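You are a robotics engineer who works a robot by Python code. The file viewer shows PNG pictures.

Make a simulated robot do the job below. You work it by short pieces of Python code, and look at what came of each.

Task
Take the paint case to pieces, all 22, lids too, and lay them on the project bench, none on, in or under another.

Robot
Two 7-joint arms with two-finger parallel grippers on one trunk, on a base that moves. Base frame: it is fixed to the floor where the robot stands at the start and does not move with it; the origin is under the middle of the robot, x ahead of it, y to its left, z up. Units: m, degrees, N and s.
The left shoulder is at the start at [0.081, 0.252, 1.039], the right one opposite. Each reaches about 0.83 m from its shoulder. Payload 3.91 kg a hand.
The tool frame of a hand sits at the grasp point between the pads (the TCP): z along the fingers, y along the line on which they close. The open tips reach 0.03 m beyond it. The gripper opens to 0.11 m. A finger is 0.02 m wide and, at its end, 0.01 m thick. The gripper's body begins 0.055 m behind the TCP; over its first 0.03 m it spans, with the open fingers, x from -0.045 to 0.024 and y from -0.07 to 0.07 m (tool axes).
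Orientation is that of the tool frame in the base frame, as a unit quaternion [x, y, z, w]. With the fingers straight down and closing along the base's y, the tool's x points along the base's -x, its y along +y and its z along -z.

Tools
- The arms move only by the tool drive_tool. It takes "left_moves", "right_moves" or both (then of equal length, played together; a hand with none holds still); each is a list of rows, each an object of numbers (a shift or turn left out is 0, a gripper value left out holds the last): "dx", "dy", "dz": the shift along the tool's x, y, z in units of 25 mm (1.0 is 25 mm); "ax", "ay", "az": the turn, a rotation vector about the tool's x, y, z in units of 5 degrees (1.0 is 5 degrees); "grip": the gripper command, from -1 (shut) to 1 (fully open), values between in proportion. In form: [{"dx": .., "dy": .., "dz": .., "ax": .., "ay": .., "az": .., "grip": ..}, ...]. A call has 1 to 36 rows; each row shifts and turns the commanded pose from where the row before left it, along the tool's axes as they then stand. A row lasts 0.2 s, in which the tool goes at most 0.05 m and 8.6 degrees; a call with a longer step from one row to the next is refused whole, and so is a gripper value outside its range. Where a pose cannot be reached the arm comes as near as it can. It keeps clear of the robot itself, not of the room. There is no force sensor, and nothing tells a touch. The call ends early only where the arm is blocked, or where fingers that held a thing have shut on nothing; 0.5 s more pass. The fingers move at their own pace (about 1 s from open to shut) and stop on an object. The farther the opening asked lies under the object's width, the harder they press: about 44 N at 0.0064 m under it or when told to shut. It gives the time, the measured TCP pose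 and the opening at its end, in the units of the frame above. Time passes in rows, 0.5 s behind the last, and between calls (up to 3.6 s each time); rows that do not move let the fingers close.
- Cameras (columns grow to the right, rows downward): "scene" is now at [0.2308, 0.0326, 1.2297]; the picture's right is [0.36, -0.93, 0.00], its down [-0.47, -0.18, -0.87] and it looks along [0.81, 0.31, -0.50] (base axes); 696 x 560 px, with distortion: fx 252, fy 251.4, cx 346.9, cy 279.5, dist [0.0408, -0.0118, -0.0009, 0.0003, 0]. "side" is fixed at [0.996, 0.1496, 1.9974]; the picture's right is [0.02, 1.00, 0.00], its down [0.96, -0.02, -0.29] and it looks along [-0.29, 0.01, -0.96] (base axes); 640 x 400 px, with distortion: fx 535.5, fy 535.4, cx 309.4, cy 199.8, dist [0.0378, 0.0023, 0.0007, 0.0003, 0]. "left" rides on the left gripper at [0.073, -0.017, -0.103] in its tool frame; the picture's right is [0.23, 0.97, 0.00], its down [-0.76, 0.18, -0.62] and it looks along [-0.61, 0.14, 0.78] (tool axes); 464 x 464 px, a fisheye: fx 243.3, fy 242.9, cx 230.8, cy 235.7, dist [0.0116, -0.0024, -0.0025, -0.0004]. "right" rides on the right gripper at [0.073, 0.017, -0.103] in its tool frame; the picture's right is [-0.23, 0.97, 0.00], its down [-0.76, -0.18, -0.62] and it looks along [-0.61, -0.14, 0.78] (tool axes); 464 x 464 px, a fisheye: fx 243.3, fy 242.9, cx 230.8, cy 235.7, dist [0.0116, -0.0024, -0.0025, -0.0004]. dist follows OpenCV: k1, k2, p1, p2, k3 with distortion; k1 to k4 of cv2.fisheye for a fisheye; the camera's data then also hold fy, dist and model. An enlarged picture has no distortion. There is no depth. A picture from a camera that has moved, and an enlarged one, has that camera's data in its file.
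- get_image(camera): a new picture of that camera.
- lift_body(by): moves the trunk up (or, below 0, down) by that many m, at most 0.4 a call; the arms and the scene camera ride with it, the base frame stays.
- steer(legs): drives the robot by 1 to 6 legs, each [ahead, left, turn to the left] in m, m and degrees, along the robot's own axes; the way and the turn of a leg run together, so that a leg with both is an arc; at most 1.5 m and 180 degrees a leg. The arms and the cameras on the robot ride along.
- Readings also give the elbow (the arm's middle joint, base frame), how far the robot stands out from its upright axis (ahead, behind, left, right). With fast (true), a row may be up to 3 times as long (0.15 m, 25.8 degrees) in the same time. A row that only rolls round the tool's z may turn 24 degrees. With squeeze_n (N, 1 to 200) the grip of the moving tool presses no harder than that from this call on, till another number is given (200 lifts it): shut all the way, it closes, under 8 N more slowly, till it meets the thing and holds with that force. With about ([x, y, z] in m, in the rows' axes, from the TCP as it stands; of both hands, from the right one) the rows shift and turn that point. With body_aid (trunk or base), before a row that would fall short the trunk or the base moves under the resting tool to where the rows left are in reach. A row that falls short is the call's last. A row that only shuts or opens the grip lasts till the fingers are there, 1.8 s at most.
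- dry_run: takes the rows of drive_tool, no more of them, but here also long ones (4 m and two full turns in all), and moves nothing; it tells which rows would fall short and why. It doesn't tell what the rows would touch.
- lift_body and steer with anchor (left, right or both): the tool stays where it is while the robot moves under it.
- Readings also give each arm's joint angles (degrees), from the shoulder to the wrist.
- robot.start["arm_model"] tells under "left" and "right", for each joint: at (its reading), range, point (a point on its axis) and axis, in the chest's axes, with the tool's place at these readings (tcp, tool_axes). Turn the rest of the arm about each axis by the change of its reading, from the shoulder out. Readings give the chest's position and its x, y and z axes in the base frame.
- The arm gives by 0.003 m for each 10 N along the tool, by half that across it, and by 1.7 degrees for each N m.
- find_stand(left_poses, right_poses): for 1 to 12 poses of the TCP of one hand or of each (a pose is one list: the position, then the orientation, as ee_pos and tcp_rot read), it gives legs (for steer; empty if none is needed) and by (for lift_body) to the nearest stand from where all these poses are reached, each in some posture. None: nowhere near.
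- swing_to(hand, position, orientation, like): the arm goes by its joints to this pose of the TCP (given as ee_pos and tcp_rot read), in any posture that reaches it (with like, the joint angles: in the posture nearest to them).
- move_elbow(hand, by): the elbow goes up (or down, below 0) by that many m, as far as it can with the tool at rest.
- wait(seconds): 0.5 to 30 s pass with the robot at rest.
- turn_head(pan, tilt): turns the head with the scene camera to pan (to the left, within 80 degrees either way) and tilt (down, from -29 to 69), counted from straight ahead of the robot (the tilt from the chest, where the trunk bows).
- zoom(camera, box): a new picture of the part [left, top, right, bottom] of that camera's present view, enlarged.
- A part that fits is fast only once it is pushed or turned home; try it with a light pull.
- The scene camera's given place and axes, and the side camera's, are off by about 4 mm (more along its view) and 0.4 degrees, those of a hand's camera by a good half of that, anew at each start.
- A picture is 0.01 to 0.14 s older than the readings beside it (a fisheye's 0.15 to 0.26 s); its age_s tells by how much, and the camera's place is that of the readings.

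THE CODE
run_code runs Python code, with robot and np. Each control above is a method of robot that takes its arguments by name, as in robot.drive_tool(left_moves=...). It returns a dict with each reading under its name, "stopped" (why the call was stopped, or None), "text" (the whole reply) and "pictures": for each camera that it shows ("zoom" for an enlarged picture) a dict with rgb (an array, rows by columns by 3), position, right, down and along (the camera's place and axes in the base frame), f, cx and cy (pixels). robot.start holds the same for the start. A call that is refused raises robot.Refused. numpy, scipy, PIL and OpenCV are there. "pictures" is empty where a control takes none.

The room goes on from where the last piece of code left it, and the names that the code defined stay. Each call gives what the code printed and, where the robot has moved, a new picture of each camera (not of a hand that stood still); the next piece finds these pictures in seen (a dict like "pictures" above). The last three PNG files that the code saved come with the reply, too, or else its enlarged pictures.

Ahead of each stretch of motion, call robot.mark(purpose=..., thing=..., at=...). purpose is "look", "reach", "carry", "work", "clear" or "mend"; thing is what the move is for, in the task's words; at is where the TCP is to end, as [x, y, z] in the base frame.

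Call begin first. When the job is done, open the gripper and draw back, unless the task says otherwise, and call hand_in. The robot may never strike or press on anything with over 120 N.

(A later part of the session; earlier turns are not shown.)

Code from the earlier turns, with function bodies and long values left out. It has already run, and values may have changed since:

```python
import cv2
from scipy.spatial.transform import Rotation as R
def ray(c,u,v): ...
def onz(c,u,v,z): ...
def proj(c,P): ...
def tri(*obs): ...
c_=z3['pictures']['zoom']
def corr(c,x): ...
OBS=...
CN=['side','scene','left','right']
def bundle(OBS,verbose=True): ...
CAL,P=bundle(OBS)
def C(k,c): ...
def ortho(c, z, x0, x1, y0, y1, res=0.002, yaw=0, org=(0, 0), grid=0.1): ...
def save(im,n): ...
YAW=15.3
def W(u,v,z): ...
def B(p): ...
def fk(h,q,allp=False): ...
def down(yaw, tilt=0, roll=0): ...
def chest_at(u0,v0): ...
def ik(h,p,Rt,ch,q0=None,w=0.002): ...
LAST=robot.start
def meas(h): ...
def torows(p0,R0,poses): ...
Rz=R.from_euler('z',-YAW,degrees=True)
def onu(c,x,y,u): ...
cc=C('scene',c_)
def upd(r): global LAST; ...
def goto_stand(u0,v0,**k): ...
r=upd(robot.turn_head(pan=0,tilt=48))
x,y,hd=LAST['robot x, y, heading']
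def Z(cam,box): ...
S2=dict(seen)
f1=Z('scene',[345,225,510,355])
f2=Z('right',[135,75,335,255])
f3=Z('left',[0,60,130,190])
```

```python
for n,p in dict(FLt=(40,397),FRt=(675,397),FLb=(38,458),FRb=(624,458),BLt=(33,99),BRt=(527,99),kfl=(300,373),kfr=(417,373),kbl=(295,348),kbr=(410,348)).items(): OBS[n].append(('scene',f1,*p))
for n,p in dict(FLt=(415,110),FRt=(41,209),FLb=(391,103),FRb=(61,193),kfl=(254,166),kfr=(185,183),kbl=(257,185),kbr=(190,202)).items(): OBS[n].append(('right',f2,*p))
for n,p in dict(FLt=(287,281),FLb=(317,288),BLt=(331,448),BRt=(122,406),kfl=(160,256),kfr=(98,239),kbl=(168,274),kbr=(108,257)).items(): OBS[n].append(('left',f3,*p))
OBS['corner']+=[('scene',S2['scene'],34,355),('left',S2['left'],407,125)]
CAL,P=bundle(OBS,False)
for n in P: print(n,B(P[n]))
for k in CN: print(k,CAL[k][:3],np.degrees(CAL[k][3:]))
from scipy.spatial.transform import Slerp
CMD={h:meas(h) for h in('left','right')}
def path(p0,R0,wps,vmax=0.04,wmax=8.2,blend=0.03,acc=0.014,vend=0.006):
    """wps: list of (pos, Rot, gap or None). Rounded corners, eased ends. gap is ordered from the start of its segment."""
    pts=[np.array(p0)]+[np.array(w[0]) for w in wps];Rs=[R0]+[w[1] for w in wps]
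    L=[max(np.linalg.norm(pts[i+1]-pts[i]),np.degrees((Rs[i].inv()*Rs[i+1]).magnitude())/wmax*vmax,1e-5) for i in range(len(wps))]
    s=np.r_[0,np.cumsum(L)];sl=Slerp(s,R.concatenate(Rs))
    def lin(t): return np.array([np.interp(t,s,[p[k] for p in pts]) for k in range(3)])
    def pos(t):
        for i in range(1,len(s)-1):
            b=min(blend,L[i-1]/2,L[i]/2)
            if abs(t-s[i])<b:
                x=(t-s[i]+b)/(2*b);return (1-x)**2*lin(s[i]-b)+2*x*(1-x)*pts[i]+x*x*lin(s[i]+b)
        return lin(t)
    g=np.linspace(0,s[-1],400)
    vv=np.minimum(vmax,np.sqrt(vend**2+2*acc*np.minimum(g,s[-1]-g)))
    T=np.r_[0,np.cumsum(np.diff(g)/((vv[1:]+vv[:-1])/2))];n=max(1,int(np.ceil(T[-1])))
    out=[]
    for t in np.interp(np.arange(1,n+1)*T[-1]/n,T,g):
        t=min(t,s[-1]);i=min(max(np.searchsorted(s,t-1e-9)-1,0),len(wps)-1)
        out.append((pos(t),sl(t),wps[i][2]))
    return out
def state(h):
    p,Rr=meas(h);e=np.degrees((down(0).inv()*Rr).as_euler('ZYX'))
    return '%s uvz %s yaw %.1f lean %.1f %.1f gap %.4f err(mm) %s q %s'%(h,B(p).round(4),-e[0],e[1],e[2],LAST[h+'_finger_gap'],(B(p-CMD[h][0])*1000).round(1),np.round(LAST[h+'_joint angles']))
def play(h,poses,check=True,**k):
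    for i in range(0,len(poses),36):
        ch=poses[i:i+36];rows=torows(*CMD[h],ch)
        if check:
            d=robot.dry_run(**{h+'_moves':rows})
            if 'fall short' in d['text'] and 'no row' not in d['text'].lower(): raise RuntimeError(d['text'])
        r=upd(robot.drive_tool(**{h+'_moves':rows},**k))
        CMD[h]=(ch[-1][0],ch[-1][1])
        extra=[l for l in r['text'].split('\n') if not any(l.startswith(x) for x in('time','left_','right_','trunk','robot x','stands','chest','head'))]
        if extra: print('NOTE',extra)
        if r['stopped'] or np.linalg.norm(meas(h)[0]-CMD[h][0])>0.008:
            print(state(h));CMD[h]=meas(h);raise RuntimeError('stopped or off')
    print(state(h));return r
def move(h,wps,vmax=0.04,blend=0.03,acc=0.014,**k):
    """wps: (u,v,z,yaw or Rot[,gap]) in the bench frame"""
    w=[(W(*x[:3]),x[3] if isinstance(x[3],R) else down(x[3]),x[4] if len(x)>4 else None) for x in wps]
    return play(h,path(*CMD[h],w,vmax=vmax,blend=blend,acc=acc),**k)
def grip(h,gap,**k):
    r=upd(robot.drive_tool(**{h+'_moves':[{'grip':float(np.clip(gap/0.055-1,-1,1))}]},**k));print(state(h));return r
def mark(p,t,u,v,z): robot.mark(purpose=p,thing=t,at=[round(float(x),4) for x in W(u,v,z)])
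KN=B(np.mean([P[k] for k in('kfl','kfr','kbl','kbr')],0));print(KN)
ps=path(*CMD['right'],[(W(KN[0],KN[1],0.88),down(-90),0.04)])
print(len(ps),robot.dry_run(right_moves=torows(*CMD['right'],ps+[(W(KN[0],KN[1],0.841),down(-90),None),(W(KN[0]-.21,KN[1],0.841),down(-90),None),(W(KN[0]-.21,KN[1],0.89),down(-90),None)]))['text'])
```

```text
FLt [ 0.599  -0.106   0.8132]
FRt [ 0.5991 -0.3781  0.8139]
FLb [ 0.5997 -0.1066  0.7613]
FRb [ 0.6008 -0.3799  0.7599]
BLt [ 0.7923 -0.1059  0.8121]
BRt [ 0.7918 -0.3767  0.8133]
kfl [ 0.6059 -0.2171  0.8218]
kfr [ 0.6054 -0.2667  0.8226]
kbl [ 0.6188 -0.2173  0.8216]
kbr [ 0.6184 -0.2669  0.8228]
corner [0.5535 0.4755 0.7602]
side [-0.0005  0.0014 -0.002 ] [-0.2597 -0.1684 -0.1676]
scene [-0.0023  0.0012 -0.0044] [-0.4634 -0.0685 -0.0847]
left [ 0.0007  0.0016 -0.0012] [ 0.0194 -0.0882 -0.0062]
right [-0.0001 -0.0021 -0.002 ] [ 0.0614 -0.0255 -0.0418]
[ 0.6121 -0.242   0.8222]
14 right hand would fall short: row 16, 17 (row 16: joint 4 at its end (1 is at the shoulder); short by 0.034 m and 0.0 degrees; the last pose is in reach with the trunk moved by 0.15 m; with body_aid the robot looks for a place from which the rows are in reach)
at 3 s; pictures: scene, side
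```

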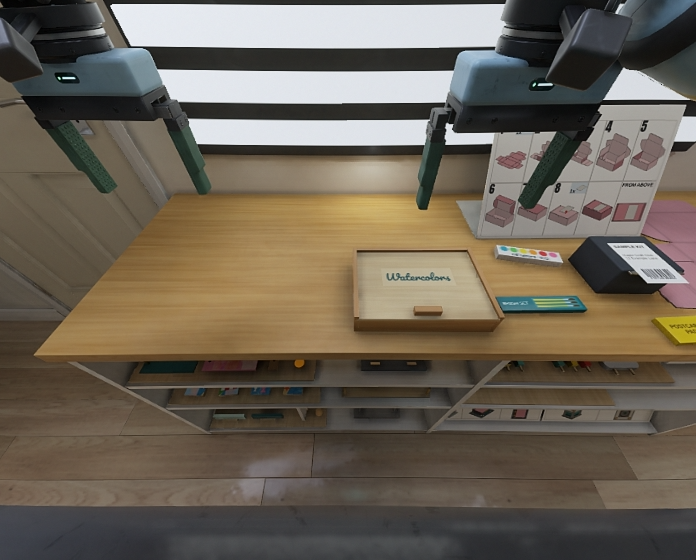

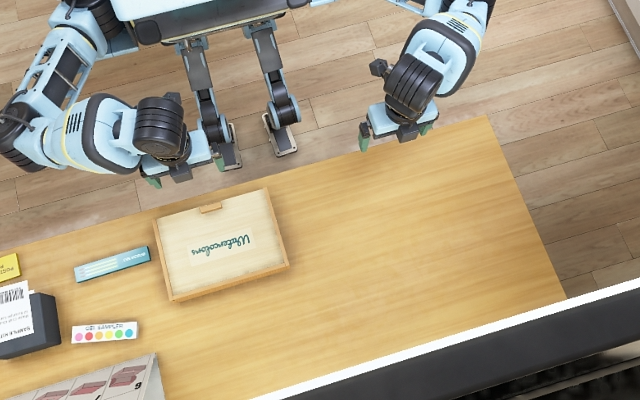

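```python
ZB=0.760
def resample(p0,R0,poses,n):
    if len(poses)==n: return poses
    t=np.linspace(0,1,len(poses)+1);pts=np.array([p0]+[p[0] for p in poses]);sl=Slerp(t,R.concatenate([R0]+[p[1] for p in poses]))
    return [(np.array([np.interp(x,t,pts[:,k]) for k in range(3)]),sl(x),poses[min(len(poses)-1,max(0,int(np.ceil(x*len(poses)))-1))][2]) for x in np.linspace(0,1,n+1)[1:]]
pl=path(*CMD['left'],[(W(KN[0],KN[1],0.885),down(90),0.04)])
pr=path(*CMD['right'],[(W(0.52,-0.55,1.0),down(0),None)])
pr=resample(*CMD['right'],pr,len(pl))
ex=[(W(KN[0],KN[1],0.839),down(90),None),(W(KN[0]-.1,KN[1],0.839),down(90),None),(W(KN[0]-.19,KN[1],0.839),down(90),None),(W(KN[0]-.205,KN[1],0.839),down(90),None),(W(KN[0]-.205,KN[1],0.88),down(90),None)]
print(len(pl),robot.dry_run(left_moves=torows(*CMD['left'],pl+ex),right_moves=torows(*CMD['right'],pr+[pr[-1]]*len(ex)))['text'])
```

```text
14 left hand would fall short: row 14 (row 14: the arm would meet the robot's body; short by 0.008 m and 2.0 degrees; another posture of the arm reaches the last pose; with body_aid the robot looks for a place from which the rows are in reach)
at 3 s; pictures: scene, side
```

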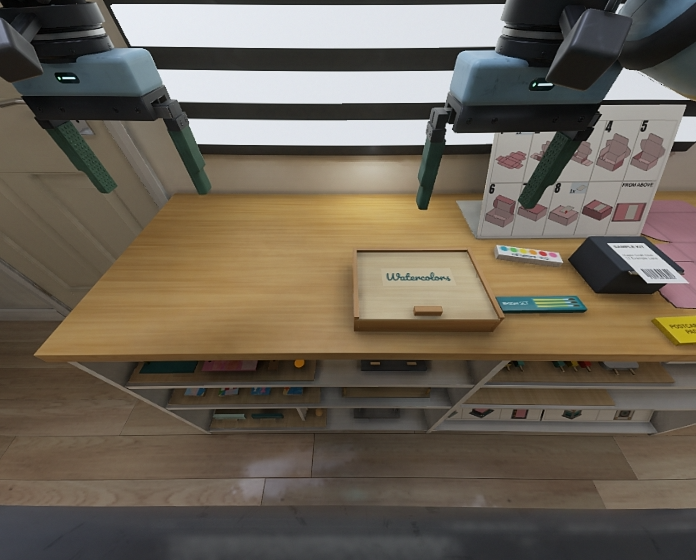

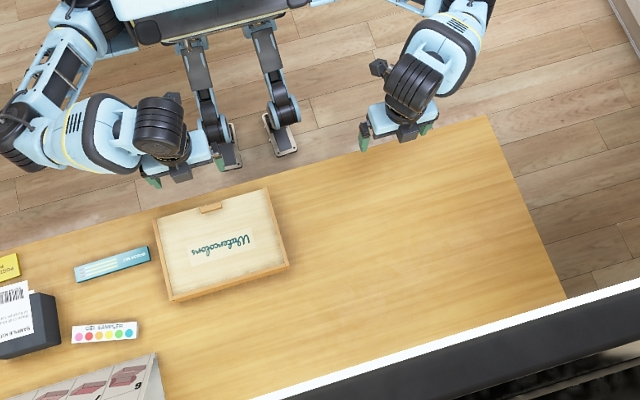

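```python
mark('reach','sliding lid of the paint case',KN[0],KN[1],0.839)
r=goto_stand(0.115,-0.24)
x,y,hd=LAST['robot x, y, heading'];print(B([x,y,0]),hd)
CMD={h:meas(h) for h in('left','right')}
ps=path(*CMD['right'],[(W(KN[0],KN[1],0.872),down(-90),0.04)])
t=robot.dry_run(right_moves=torows(*CMD['right'],ps+[(W(KN[0],KN[1],0.839),down(-90),None),(W(KN[0]-.1,KN[1],0.839),down(-90),None),(W(KN[0]-.205,KN[1],0.839),down(-90),None),(W(KN[0]-.205,KN[1],0.88),down(-90),None)]))['text']
print(t)
if 'would fall short' not in t:
    play('right',ps,check=False)
```

```text
[ 0.1168 -0.2339  0.    ] 15.1
every row is in reach
NOTE ["right joints allow a turn about the tool's z of: [210.0, -160.0]"]
right uvz [ 0.6125 -0.2421  0.8715] yaw -89.9 lean -0.0 -0.2 gap 0.0394 err(mm) [ 0.4 -0.1 -0.5] q [133.  14. -98.  93. -82.  84. -11.]
at 8 s; pictures: scene, right, left, side
```

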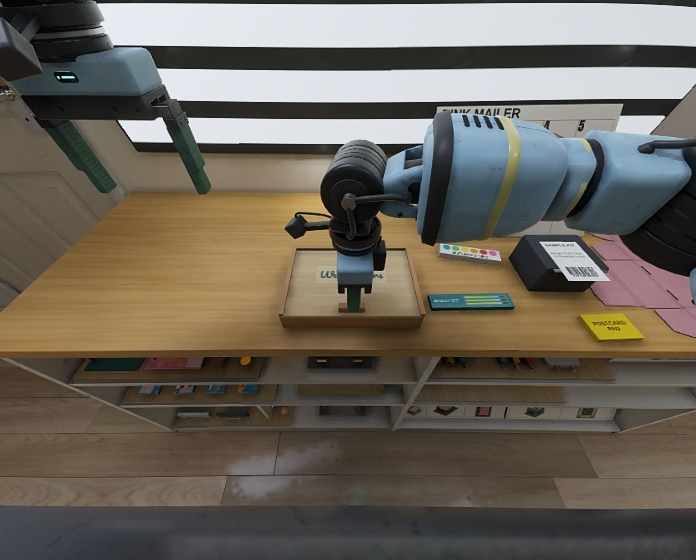

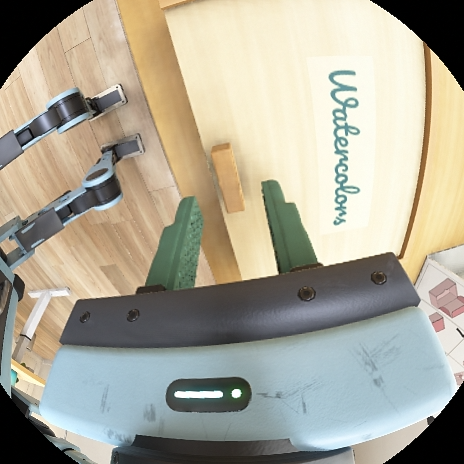

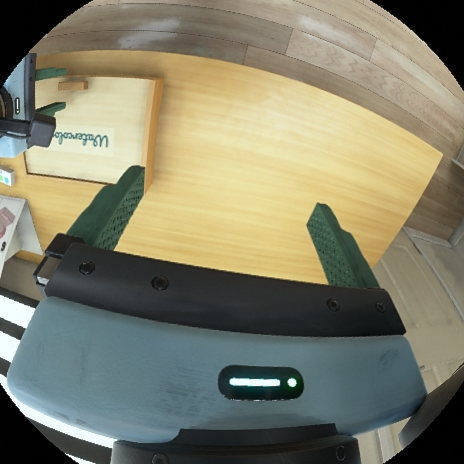

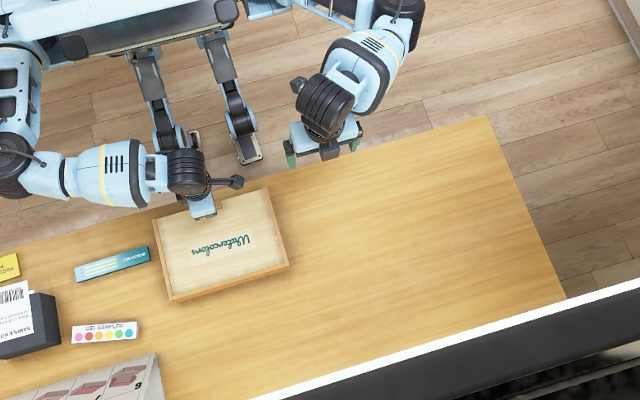

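```python
g1=Z('right',[165,120,305,260]);g2=Z('left',[20,50,110,130])
for k,c in(('right',g1),('left',g2)):
    print(k,{n:proj(C(k,c),P[n])[0].round(1).tolist() for n in P if n[0]=='k'})
    p,Rr=meas('right');gp=LAST['right_finger_gap']
    print([proj(C(k,c),p+Rr.apply([sx*0.01,sy*gp/2,0.03]))[0].round(1).tolist() for sy in(-1,1) for sx in(-1,1)])
```

```text
right {'kfl': [158.3, 138.3], 'kfr': [210.3, 329.9], 'kbl': [217.8, 125.1], 'kbr': [260.6, 321.0]}
[[140.2, 335.0], [112.0, 257.0], [315.5, 300.8], [301.0, 216.9]]
left {'kfl': [376.4, 364.9], 'kfr': [315.7, 347.9], 'kbl': [380.0, 382.2], 'kbr': [321.0, 366.2]}
[[310.9, 331.2], [337.7, 338.6], [328.6, 389.7], [352.7, 395.8]]
at 8 s; pictures: 028_zoom.png, 029_zoom.png
```

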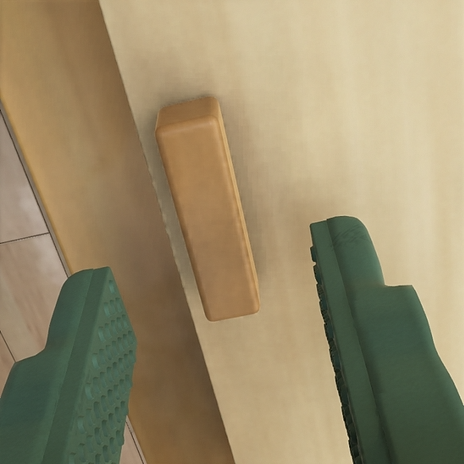

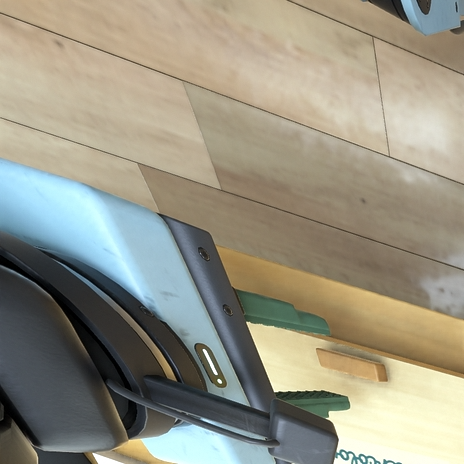

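```python
for n,p in dict(kfl=(155,131),kfr=(208,322),kbl=(215,117),kbr=(258,313)).items(): OBS[n].append(('right',g1,*p))
CAL,P=bundle(OBS,False)
for n in P: print(n,B(P[n]))
for k in CN: print(k,CAL[k][:3],np.degrees(CAL[k][3:]))
KN=B(np.mean([P[k] for k in('kfl','kfr','kbl','kbr')],0));print(KN)
zg=0.8385
move('right',[(KN[0],KN[1],zg,-90)])
grip('right',0,squeeze_n=35)
mark('work','sliding lid of the paint case',KN[0]-0.205,KN[1],zg)
move('right',[(KN[0]-0.02,KN[1],zg,-90)],vmax=0.008)
h1=Z('side',[140,170,310,320])
```

```text
FLt [ 0.5994 -0.1051  0.8131]
FRt [ 0.5998 -0.3774  0.8134]
FLb [ 0.6    -0.1057  0.7612]
FRb [ 0.6015 -0.3792  0.7593]
BLt [ 0.7927 -0.105   0.8118]
BRt [ 0.7924 -0.3758  0.8128]
kfl [ 0.6064 -0.2163  0.8216]
kfr [ 0.6061 -0.2658  0.8221]
kbl [ 0.6194 -0.2165  0.8213]
kbr [ 0.619  -0.2659  0.8223]
corner [0.5537 0.4761 0.7603]
side [-0.0003  0.0014 -0.0017] [-0.2682 -0.1338 -0.2192]
scene [-0.003   0.0007 -0.0038] [-0.5072 -0.0852 -0.0768]
left [ 0.001   0.0017 -0.0006] [ 0.0176 -0.0376 -0.0101]
right [ 0.0009 -0.001  -0.0019] [ 0.19   -0.0165 -0.083 ]
[ 0.6127 -0.2411  0.8218]
NOTE ["right joints allow a turn about the tool's z of: [180.0, -160.0]"]
right uvz [ 0.6131 -0.2412  0.8377] yaw -89.9 lean -0.0 -0.3 gap 0.0394 err(mm) [ 0.4 -0.1 -0.8] q [130.  13. -99.  93. -85.  82. -11.]
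right uvz [ 0.6127 -0.2411  0.8376] yaw -89.9 lean -0.0 -0.3 gap 0.0132 err(mm) [ 0.   0.  -0.9] q [130.  13. -99.  93. -84.  82. -11.]
NOTE ["right joints allow a turn about the tool's z of: [180.0, -160.0]"]
right uvz [ 0.5935 -0.2427  0.8374] yaw -89.9 lean -0.0 -0.3 gap 0.0132 err(mm) [ 0.8 -1.6 -1.1] q [130.  14. -99.  98. -85.  82.  -7.]
at 11 s; pictures: scene, right, side, 035_zoom.png
```

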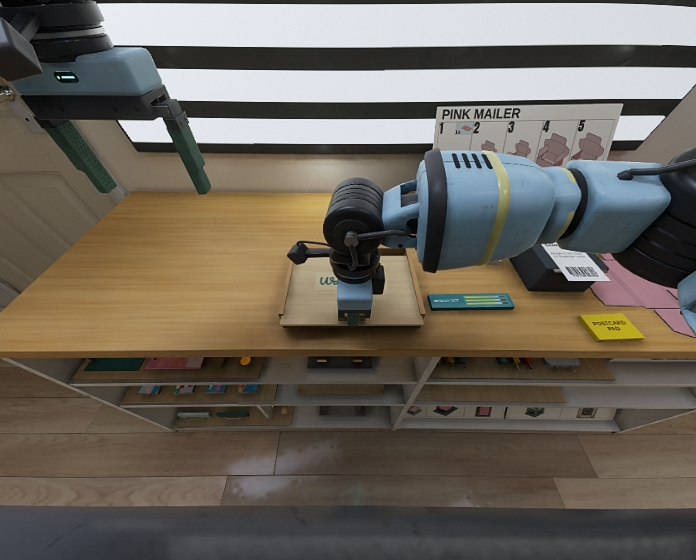

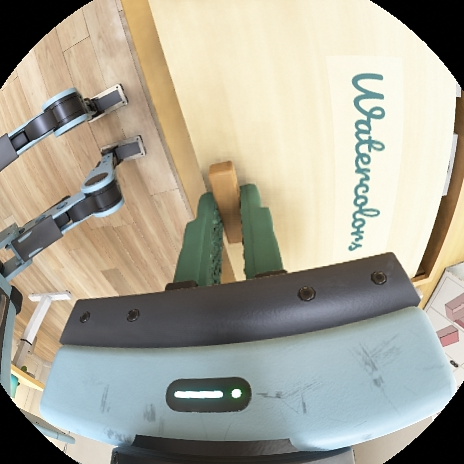

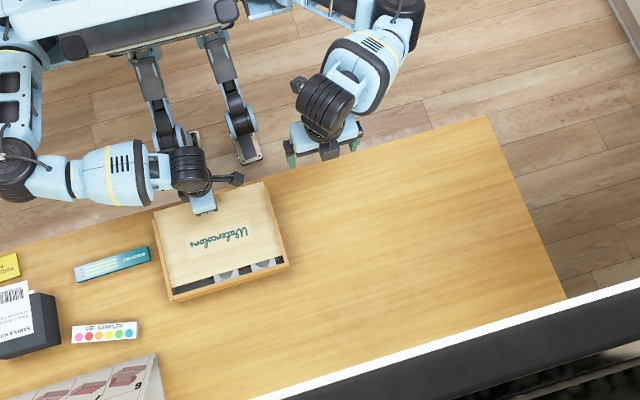

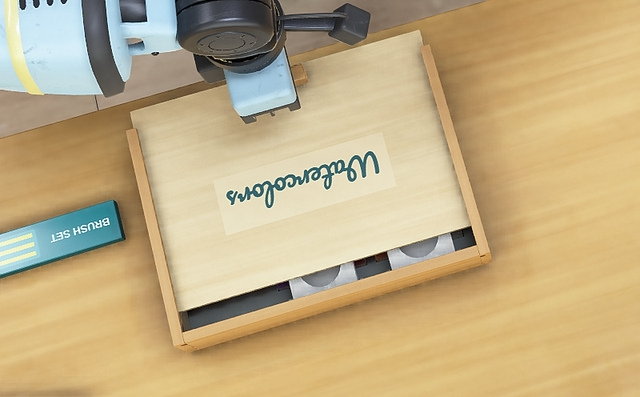

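```python
move('right',[(KN[0]-0.075,KN[1],zg+0.0005,-90)],vmax=0.015)
h2=Z('side',[140,170,310,320])
def shift(c0,c1,box):
    l,t,r,b=box;m=25
    T=c0['rgb'][t:b,l:r];I=c1['rgb'][t-m:b+m,l-m:r+m]
    res=cv2.matchTemplate(I,T,cv2.TM_CCOEFF_NORMED);_,mx,_,loc=cv2.minMaxLoc(res);return loc[0]-m,loc[1]-m,round(mx,2)
s_=shift(h1,h2,(470,245,510,280));print(s_)
if abs(s_[0])+abs(s_[1])<4:
    move('right',[(KN[0]-0.14,KN[1],zg+0.0005,-90)],vmax=0.015)
    h2=Z('side',[140,170,310,320]);s_=shift(h1,h2,(470,245,510,280));print(s_)
    if abs(s_[0])+abs(s_[1])<4:
        move('right',[(KN[0]-0.205,KN[1],zg+0.0005,-90)],vmax=0.015)
        h2=Z('side',[140,170,310,320]);s_=shift(h1,h2,(470,245,510,280));print(s_)
save(h2['rgb'],'h2.png')
```

```text
NOTE ["right joints allow a turn about the tool's z of: [170.0, -170.0]"]
right uvz [ 0.539  -0.2417  0.8389] yaw -89.9 lean -0.0 -0.2 gap 0.0132 err(mm) [ 1.3 -0.6 -0.1] q [131.  15. -99. 109. -86.  81.   3.]
(0, 0, 1.0)
NOTE ["right joints allow a turn about the tool's z of: [170.0, -180.0]"]
right uvz [ 0.4736 -0.2429  0.8386] yaw -89.9 lean -0.3 -0.0 gap 0.0132 err(mm) [ 0.9 -1.7 -0.4] q [132.  14. -99. 120. -86.  80.  15.]
(0, 0, 1.0)
NOTE ["right joints allow a turn about the tool's z of: [140.0, -200.0]"]
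right uvz [ 0.4074 -0.242   0.8399] yaw -89.9 lean -0.3 -0.0 gap 0.0132 err(mm) [-0.3 -0.8  0.9] q [132.  11. -98. 130. -88.  80.  28.]
(0, 0, 1.0)
at 16 s; pictures: scene, right, side, h2.png
```

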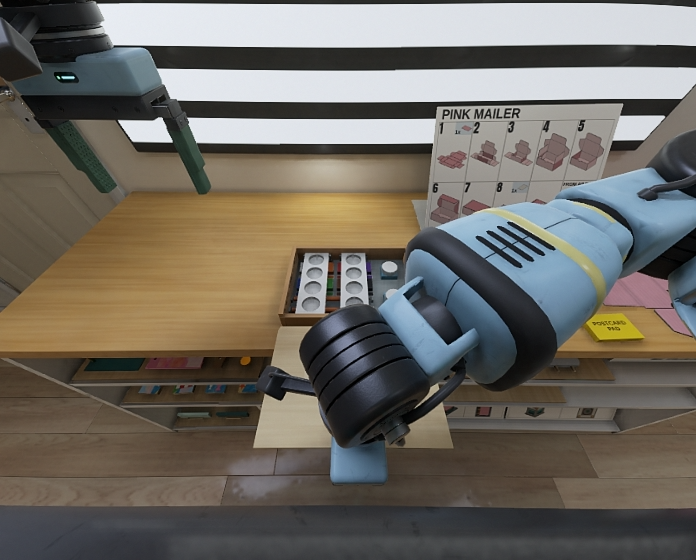

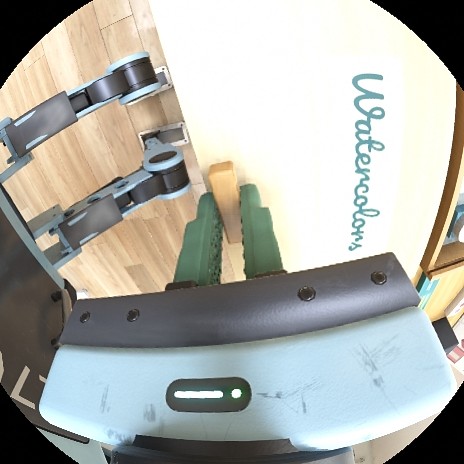

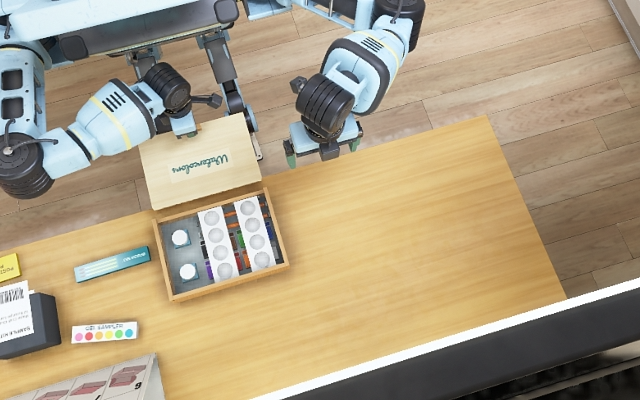

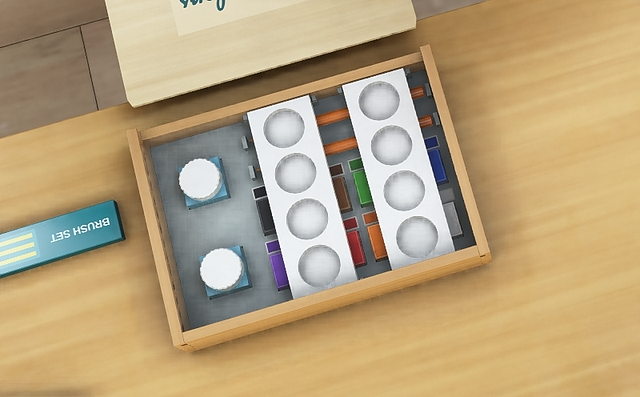

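```python
i1=Z('side',[150,205,245,305]);i2=Z('side',[195,185,295,290]);i3=Z('scene',[275,240,415,335])
```

```text
at 16 s; pictures: 047_zoom.png, 048_zoom.png, 049_zoom.png
```

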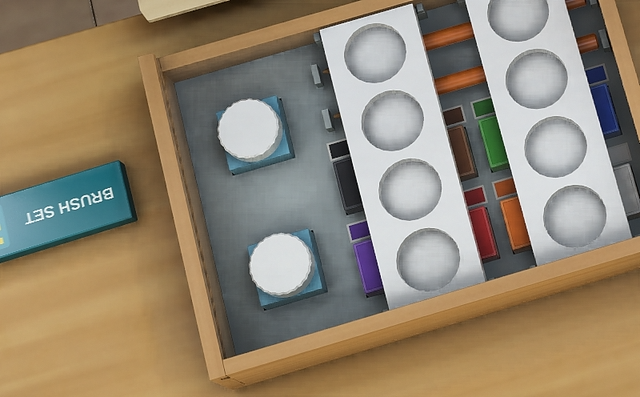

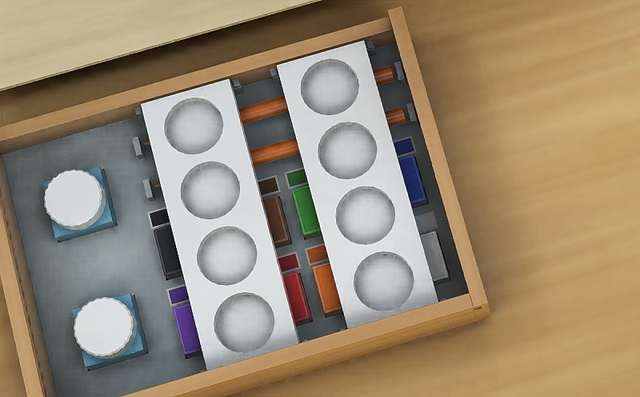

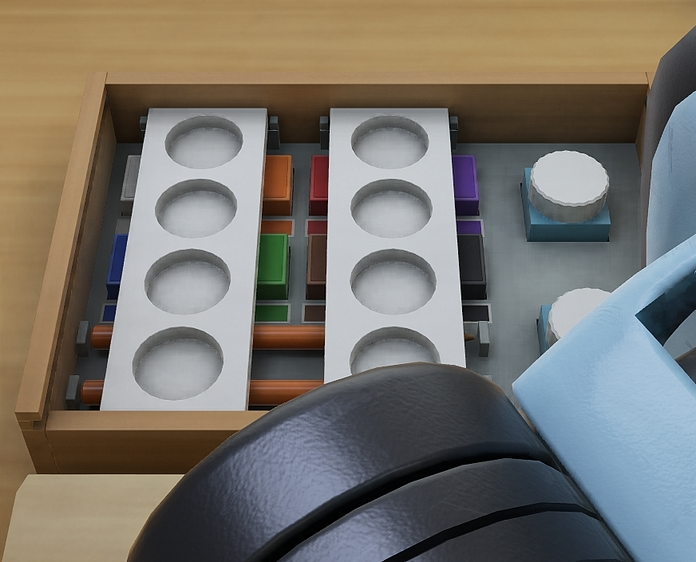

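```python
mark('carry','sliding lid of the paint case',0.85,-0.235,0.797)
move('right',[(0.408,-0.241,0.885,-90),(0.72,-0.235,0.885,-90)],blend=0.02,vmax=0.035)
r=goto_stand(0.235,-0.234)
x,y,hd=LAST['robot x, y, heading'];print(B([x,y,0]),hd)
CMD={h:meas(h) for h in('left','right')}
print(state('right'))
move('right',[(0.85,-0.235,0.875,-90),(0.85,-0.235,0.7975,-90)],vmax=0.025,acc=0.008)
j1=Z('scene',[250,200,460,370])
```

```text
NOTE ["right joints allow a turn about the tool's z of: [210.0, -140.0]"]
right uvz [ 0.721  -0.2375  0.8847] yaw -89.9 lean -0.3 -0.0 gap 0.0132 err(mm) [ 1.  -2.5 -0.3] q [131.   4. -96.  61. -81.  89. -33.]
[ 0.2336 -0.2328  0.    ] 15.3
right uvz [ 0.8372 -0.235   0.8857] yaw -89.7 lean 0.0 0.0 gap 0.0132 err(mm) [0. 0. 0.] q [131.   4. -96.  61. -81.  89. -33.]
NOTE ["right joints allow a turn about the tool's z of: [210.0, -130.0]"]
right uvz [ 0.8497 -0.2357  0.797 ] yaw -90.2 lean -0.0 -0.2 gap 0.0132 err(mm) [-0.3 -0.7 -0.5] q [123.   2. -99.  56. -86.  82. -35.]
at 22 s; pictures: scene, right, left, side, 055_zoom.png
```

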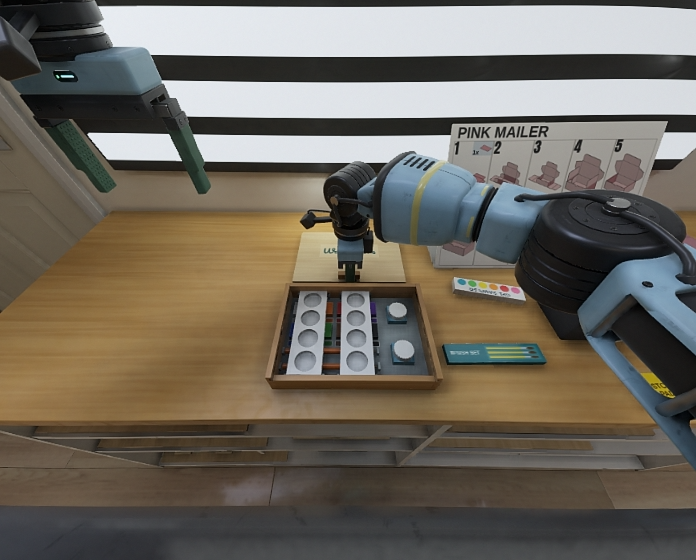

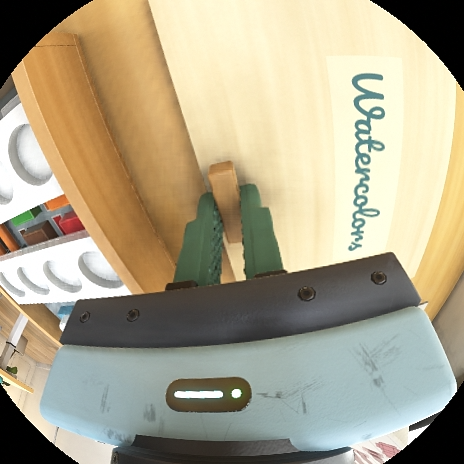

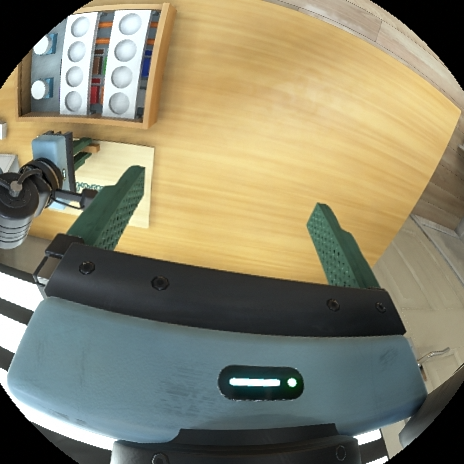

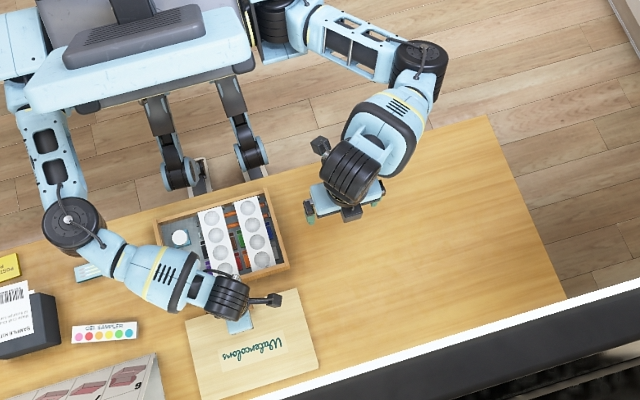

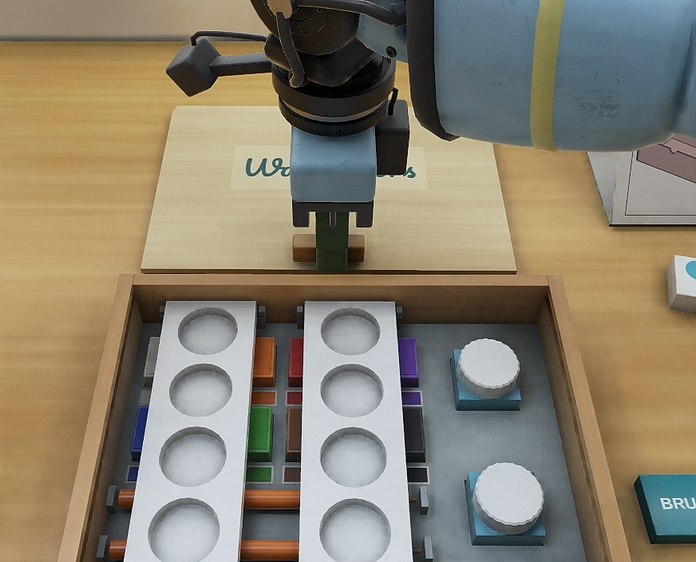

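```python
k1=Z('scene',[260,275,390,395]);k2=Z('scene',[355,280,450,385]);k3=Z('left',[15,0,185,135])
```

```text
at 22 s; pictures: 057_zoom.png, 058_zoom.png, 059_zoom.png
```

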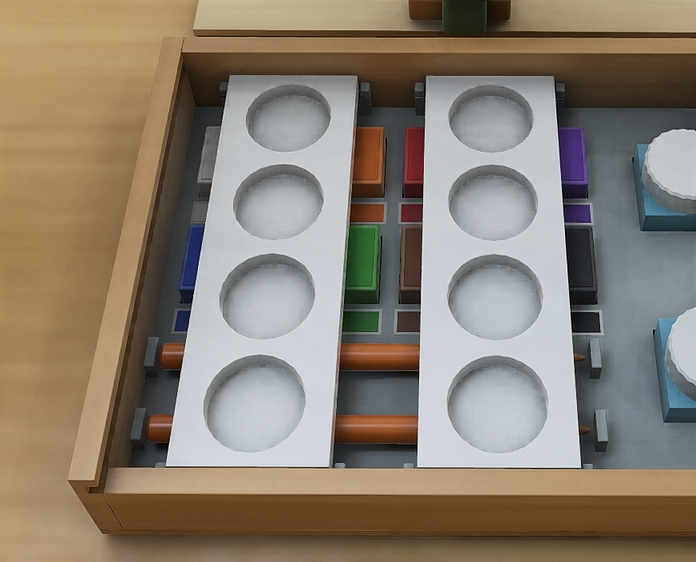

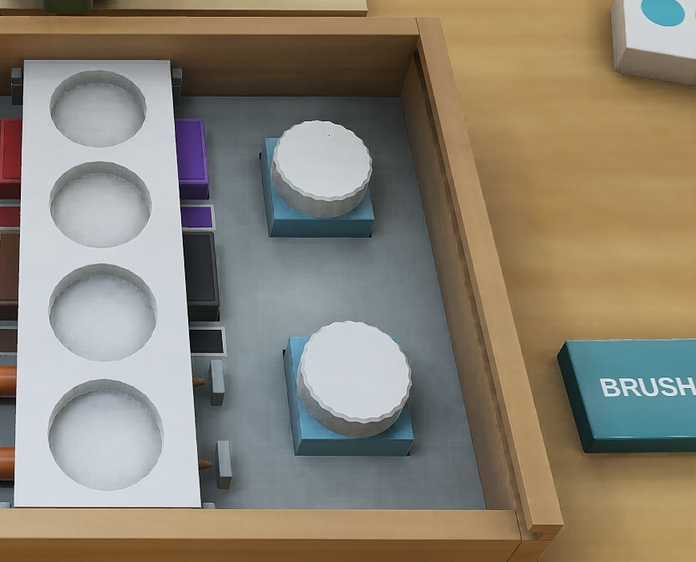

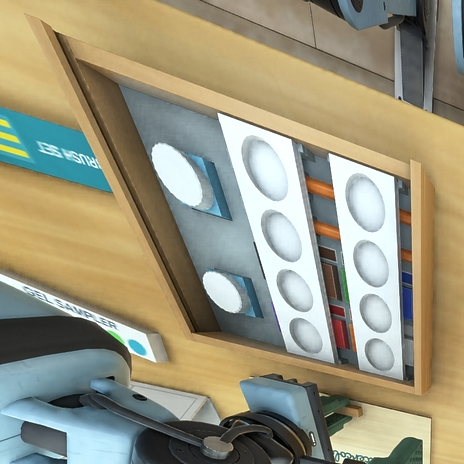

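```python
OBS['FLt']+=[('scene',k1,68,481),('left',k3,433,177)]
OBS['FRt']+=[('scene',k2,563,526),('left',k3,26,15)]
OBS['BLt']+=[('scene',k1,164,38),('left',k3,422,395)]
OBS['BRt']+=[('scene',k2,438,18)]
OBS['FLb']+=[('scene',k1,102,535)]
OBS.update({
'A_FL':[('side',i2,363,41),('left',k3,395,176)],
'A_FR':[('side',i2,277,64),('left',k3,329,154)],
'A_BL':[('scene',k1,229,75),('scene',i3,149,108),('left',k3,403,381)],
'A_BR':[('scene',k1,358,76),('scene',i3,267,108),('left',k3,358,369)],
'A1':[('scene',k1,255,403),('side',i2,329,87),('left',k3,365,202),('scene',i3,178,362)],
'A4':[('scene',k1,288,118),('side',i2,384,281),('left',k3,378,355),('scene',i3,203,141)],
'B_FL':[('side',i2,228,78),('left',k3,291,139)],
'B_FR':[('side',i2,141,102),('left',k3,217,113)],
'B_BL':[('scene',k1,426,76),('scene',i3,330,108),('left',k3,335,363)],
'B_BR':[('scene',k1,554,76),('scene',i3,448,108),('left',k3,287,351)],
'capF':[('scene',k2,355,371),('side',i1,248,130),('left',k3,177,174)],
'capB':[('scene',k2,323,160),('side',i1,281,263),('left',k3,222,291),('scene',i3,570,179)],
})
CAL,P=bundle(OBS,False)
for n in P: print(n,B(P[n]),[np.round(proj(C(k,c),P[n])[0]-[u,v],1).tolist() for k,c,u,v in OBS[n]][-3:])
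for k in CN: print(k,CAL[k][:3],np.degrees(CAL[k][3:]))
def T(*obs):
    p,e=tri(*[(C(k,c),u,v) for k,c,u,v in obs]);return B(p),e
print('potF top FL',T(('scene',k2,300,440),('side',i1,276,94),('left',k3,201,157)))
print('potF top FR',T(('scene',k2,413,440),('side',i1,217,109)))
print('potF top BL',T(('scene',k2,289,337),('left',k3,221,215)))
print('potF sock FL',T(('scene',k2,294,456),('left',k3,214,162)))
print('potF sock BL',T(('scene',k2,283,350),('left',k3,232,221),('side',i1,296,158)))
print('potB top FL',T(('scene',k2,274,221),('side',i1,308,227),('scene',i3,531,223)))
print('potB top FR',T(('scene',k2,375,221),('side',i1,248,243),('scene',i3,611,223)))
print('potB sock BL',T(('scene',k2,259,153),('left',k3,264,319),('side',i1,328,292)))
def OB(k,c,z,u0,u1,v0,v1,res=0.0004,grid=0.02): return ortho(C(k,c),z,u0,u1,v0,v1,res=res,yaw=YAW,grid=grid)
```

```text
FLt [ 0.6004 -0.1051  0.8135] [[0.0, 2.8], [-0.2, 0.1], [-12.0, -12.1]]
FRt [ 0.5999 -0.3768  0.8151] [[1.2, -0.6], [0.5, 0.3], [3.8, -0.5]]
FLb [ 0.6001 -0.1055  0.7628] [[0.1, -0.4], [-0.3, 0.3], [0.8, -0.4]]
FRb [ 0.6019 -0.3789  0.7604] [[-0.7, 1.7], [-0.2, -0.5], [-0.1, -0.2]]
BLt [ 0.7931 -0.1049  0.8127] [[-0.8, 0.7], [0.5, -0.1], [-0.6, 0.3]]
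BRt [ 0.7927 -0.3762  0.8137] [[1.2, 0.3], [-0.8, 1.4], [-1.7, -0.1]]
kfl [ 0.6066 -0.2162  0.8229] [[-0.5, -0.1], [-1.2, 0.3], [-0.0, -0.5]]
kfr [ 0.6063 -0.2656  0.8232] [[0.4, 0.2], [-0.4, 0.0], [-0.0, 0.7]]
kbl [ 0.6195 -0.2164  0.8226] [[-0.3, 0.4], [-0.6, 0.1], [-0.0, -0.3]]
kbr [ 0.6191 -0.2657  0.8235] [[0.2, -0.1], [-0.1, 0.7], [0.1, 0.7]]
corner [0.5544 0.476  0.7614] [[-0.4, 0.8], [-0.7, 0.5], [-1.2, 1.0]]
A_FL [ 0.6084 -0.1341  0.7962] [[-0.1, -0.1], [0.0, 0.1]]
A_FR [ 0.6104 -0.1884  0.8026] [[0.4, 1.0], [-0.0, -0.8]]
A_BL [ 0.7833 -0.1327  0.7995] [[0.4, -0.3], [-0.3, 0.1], [0.6, -0.7]]
A_BR [ 0.7816 -0.1894  0.8012] [[-0.0, -0.3], [0.3, 0.0], [1.0, -0.9]]
A1 [ 0.6325 -0.1615  0.8019] [[-0.0, -0.8], [-0.1, 0.7], [0.0, 0.2]]
A4 [ 0.7588 -0.1609  0.8012] [[-0.2, -0.0], [1.6, -0.9], [0.2, 0.3]]
B_FL [ 0.6099 -0.2196  0.8016] [[0.3, 0.5], [0.0, -0.4]]
B_FR [ 0.6109 -0.2741  0.8046] [[0.4, 1.2], [0.0, -0.8]]
B_BL [ 0.7822 -0.2191  0.8005] [[0.1, -0.3], [0.0, 0.1], [0.4, -0.5]]
B_BR [ 0.7817 -0.2751  0.8013] [[0.2, -0.0], [0.0, -0.3], [0.9, -0.7]]
capF [ 0.6545 -0.3277  0.8008] [[0.7, -0.4], [0.0, -3.5], [2.2, 0.1]]
capB [ 0.7365 -0.328   0.7998] [[-1.3, -0.1], [2.2, -0.1], [-0.3, -1.0]]
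side [-0.0005  0.001  -0.002 ] [-0.3126 -0.1197 -0.0673]
scene [-0.0027  0.     -0.0037] [-0.459  -0.0901 -0.0384]
left [ 0.0018  0.0012 -0.0025] [-0.1325  0.0075 -0.0544]
right [ 0.0009 -0.0008 -0.0024] [ 0.1152  0.0185 -0.0603]
potF top FL (array([ 0.637 , -0.3098,  0.7904]), [0.0012, 0.0002, 0.0012])
potF top FR (array([ 0.636 , -0.3448,  0.7904]), [0.0002, 0.0002])
potF top BL (array([ 0.6726, -0.3103,  0.7899]), [0.0008, 0.0008])
potF sock FL (array([ 0.6361, -0.3092,  0.7789]), [0.0007, 0.0007])
potF sock BL (array([ 0.6741, -0.3096,  0.7785]), [0.0011, 0.0013, 0.0008])
potB top FL (array([ 0.7185, -0.3098,  0.7888]), [0.0005, 0.0001, 0.0005])
potB top FR (array([ 0.7178, -0.3453,  0.7898]), [0.0005, 0.0007, 0.0005])
potB sock BL (array([ 0.7564, -0.3094,  0.7782]), [0.0013, 0.0017, 0.0006])
at 22 s; pictures: none, as the robot has not moved
```

```python
OBS['FLt'].pop()
m1=Z('scene',[140,95,240,205])
p,Rr=meas('left');gp=LAST['left_finger_gap']
im=m1['rgb'].copy()
for z in np.arange(-0.05,0.031,0.01):
    q=proj(C('scene',m1),[p+Rr.apply([x,-(gp/2+y),z]) for x,y in[(-0.01,0),(0.01,0),(0.01,0.01),(0.01,0.02)]])
    for x in q: cv2.circle(im,tuple(int(round(t)) for t in x),2,(255,0,0),-1)
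save(im,'m1.png')
m2=Z('right',[165,160,300,295])
p,Rr=meas('right');gp=LAST['right_finger_gap']
im=cv2.resize(m2['rgb'],None,fx=2,fy=2,interpolation=cv2.INTER_CUBIC)
for z in np.arange(-0.05,0.031,0.01):
  for s in(-1,1):
    q=proj(C('right',m2),[p+Rr.apply([x,s*(gp/2+y),z]) for x,y in[(0.01,0),(0.01,0.005),(0.01,0.01),(0.01,0.015)]])
    for x in q: cv2.circle(im,tuple(int(round(2*t+.5)) for t in x),2,(255,0,0),-1)
save(im,'m2.png')
m3=Z('left',[50,120,115,180]);save(m3['rgb'],'m3.png')
```

```text
at 22 s; pictures: m1.png, m2.png, m3.png
```

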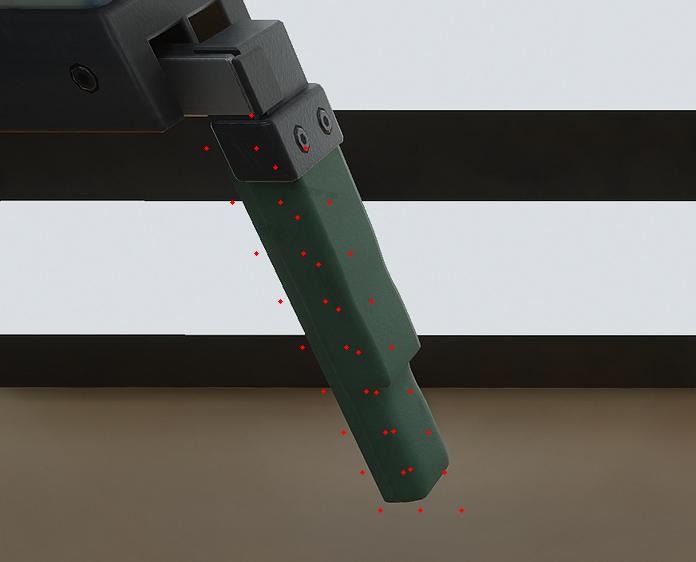

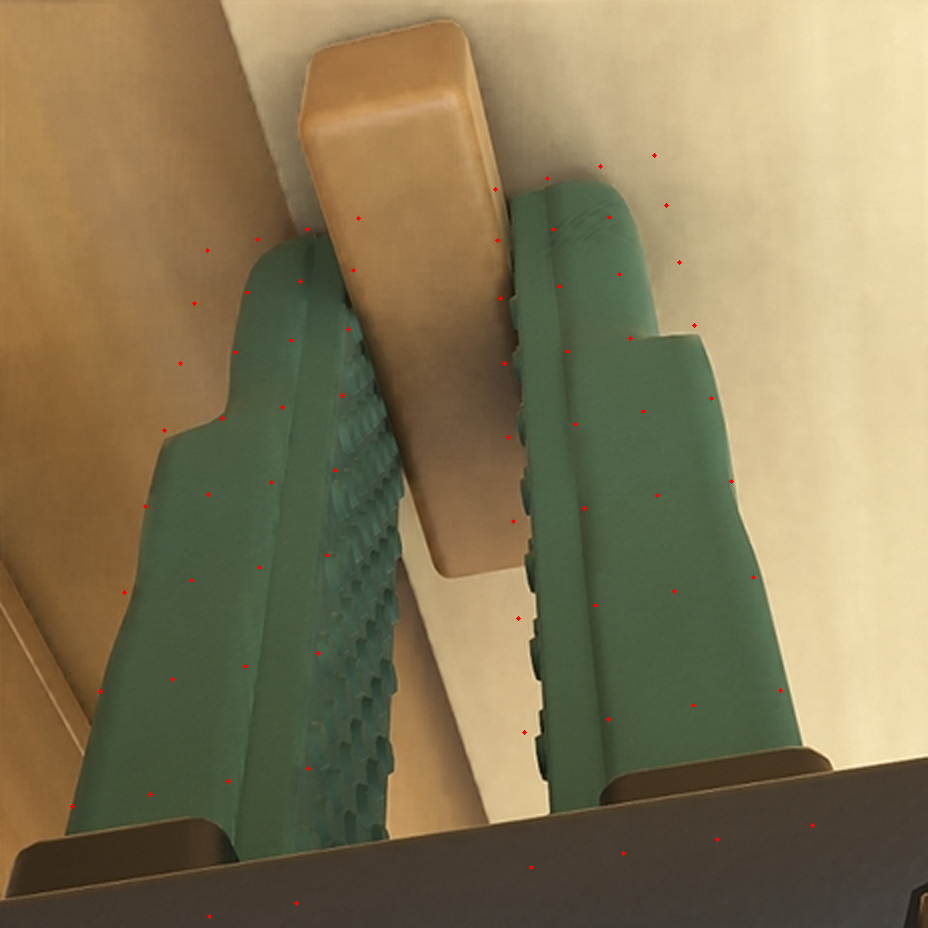

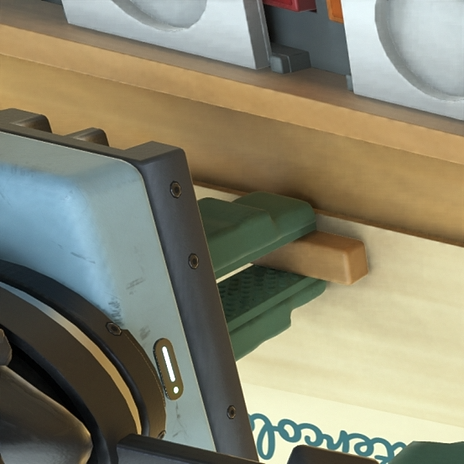

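```python
print('black pan top FR',T(('scene',k2,219,305),('side',i1,332,163)))
print('purple pan top FR',T(('scene',k2,209,181),('side',i1,353,243)))
print('green top FR',T(('scene',k1,379,290),('side',i2,291,190),('scene',i3,286,285)))
print('brush',T(('scene',k1,378,429),('side',i2,263,112)))
def play2(pl,pr,**k):
    n=max(len(pl),len(pr))
    pl=resample(*CMD['left'],pl,n);pr=resample(*CMD['right'],pr,n)
    a=dict(left_moves=torows(*CMD['left'],pl),right_moves=torows(*CMD['right'],pr))
    t=robot.dry_run(**a)['text']
    if 'would fall short' in t: raise RuntimeError(t)
    r=upd(robot.drive_tool(**a,**k));CMD['left']=pl[-1][:2];CMD['right']=pr[-1][:2]
    print(state('left'));print(state('right'))
def mk(h,wps,**k): return path(*CMD[h],[(W(*x[:3]),x[3] if isinstance(x[3],R) else down(x[3]),x[4] if len(x)>4 else None) for x in wps],**k)
mark('clear','sliding lid of the paint case',0.66,-0.56,1.0)
grip('right',0.035)
move('right',[(0.85,-0.235,0.88,-90),(0.66,-0.56,1.0,20)],blend=0.03)
mark('reach','left mixing palette',0.696,-0.161,0.823)
move('left',[(0.696,-0.161,0.89,0,0.064),(0.696,-0.161,0.852,0,0.064)])
n1=Z('left',[110,110,360,290]);n2=Z('scene',[265,275,365,375])
```

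```text
black pan top FR (array([ 0.6855, -0.288 ,  0.7867]), [0.0003, 0.0003])
purple pan top FR (array([ 0.7349, -0.2874,  0.7887]), [0.0002, 0.0002])
green top FR (array([ 0.6852, -0.2016,  0.7864]), [0.0007, 0.0004, 0.0003])
brush (array([ 0.631 , -0.2049,  0.7835]), [0.0008, 0.0008])
right uvz [ 0.8497 -0.2356  0.7969] yaw -90.2 lean -0.0 -0.2 gap 0.0353 err(mm) [-0.3 -0.6 -0.6] q [123.   2. -99.  56. -86.  82. -35.]
NOTE ["right joints allow a turn about the tool's z of: [320.0, -30.0]"]
right uvz [ 0.6596 -0.5599  1.0009] yaw 19.9 lean -0.3 -0.0 gap 0.0353 err(mm) [-0.4  0.1  0.9] q [ 140.   66.  -81.  118.  -72.  108. -145.]
NOTE ["left joints allow a turn about the tool's z of: [70.0, -270.0]"]
left uvz [ 0.695  -0.161   0.8518] yaw 0.2 lean 0.1 -0.0 gap 0.0641 err(mm) [-1.  -0.  -0.2] q [128.  26. -95. 109. -87.  86. -98.]
at 29 s; pictures: scene, right, left, side, 068_zoom.png, 069_zoom.png
```

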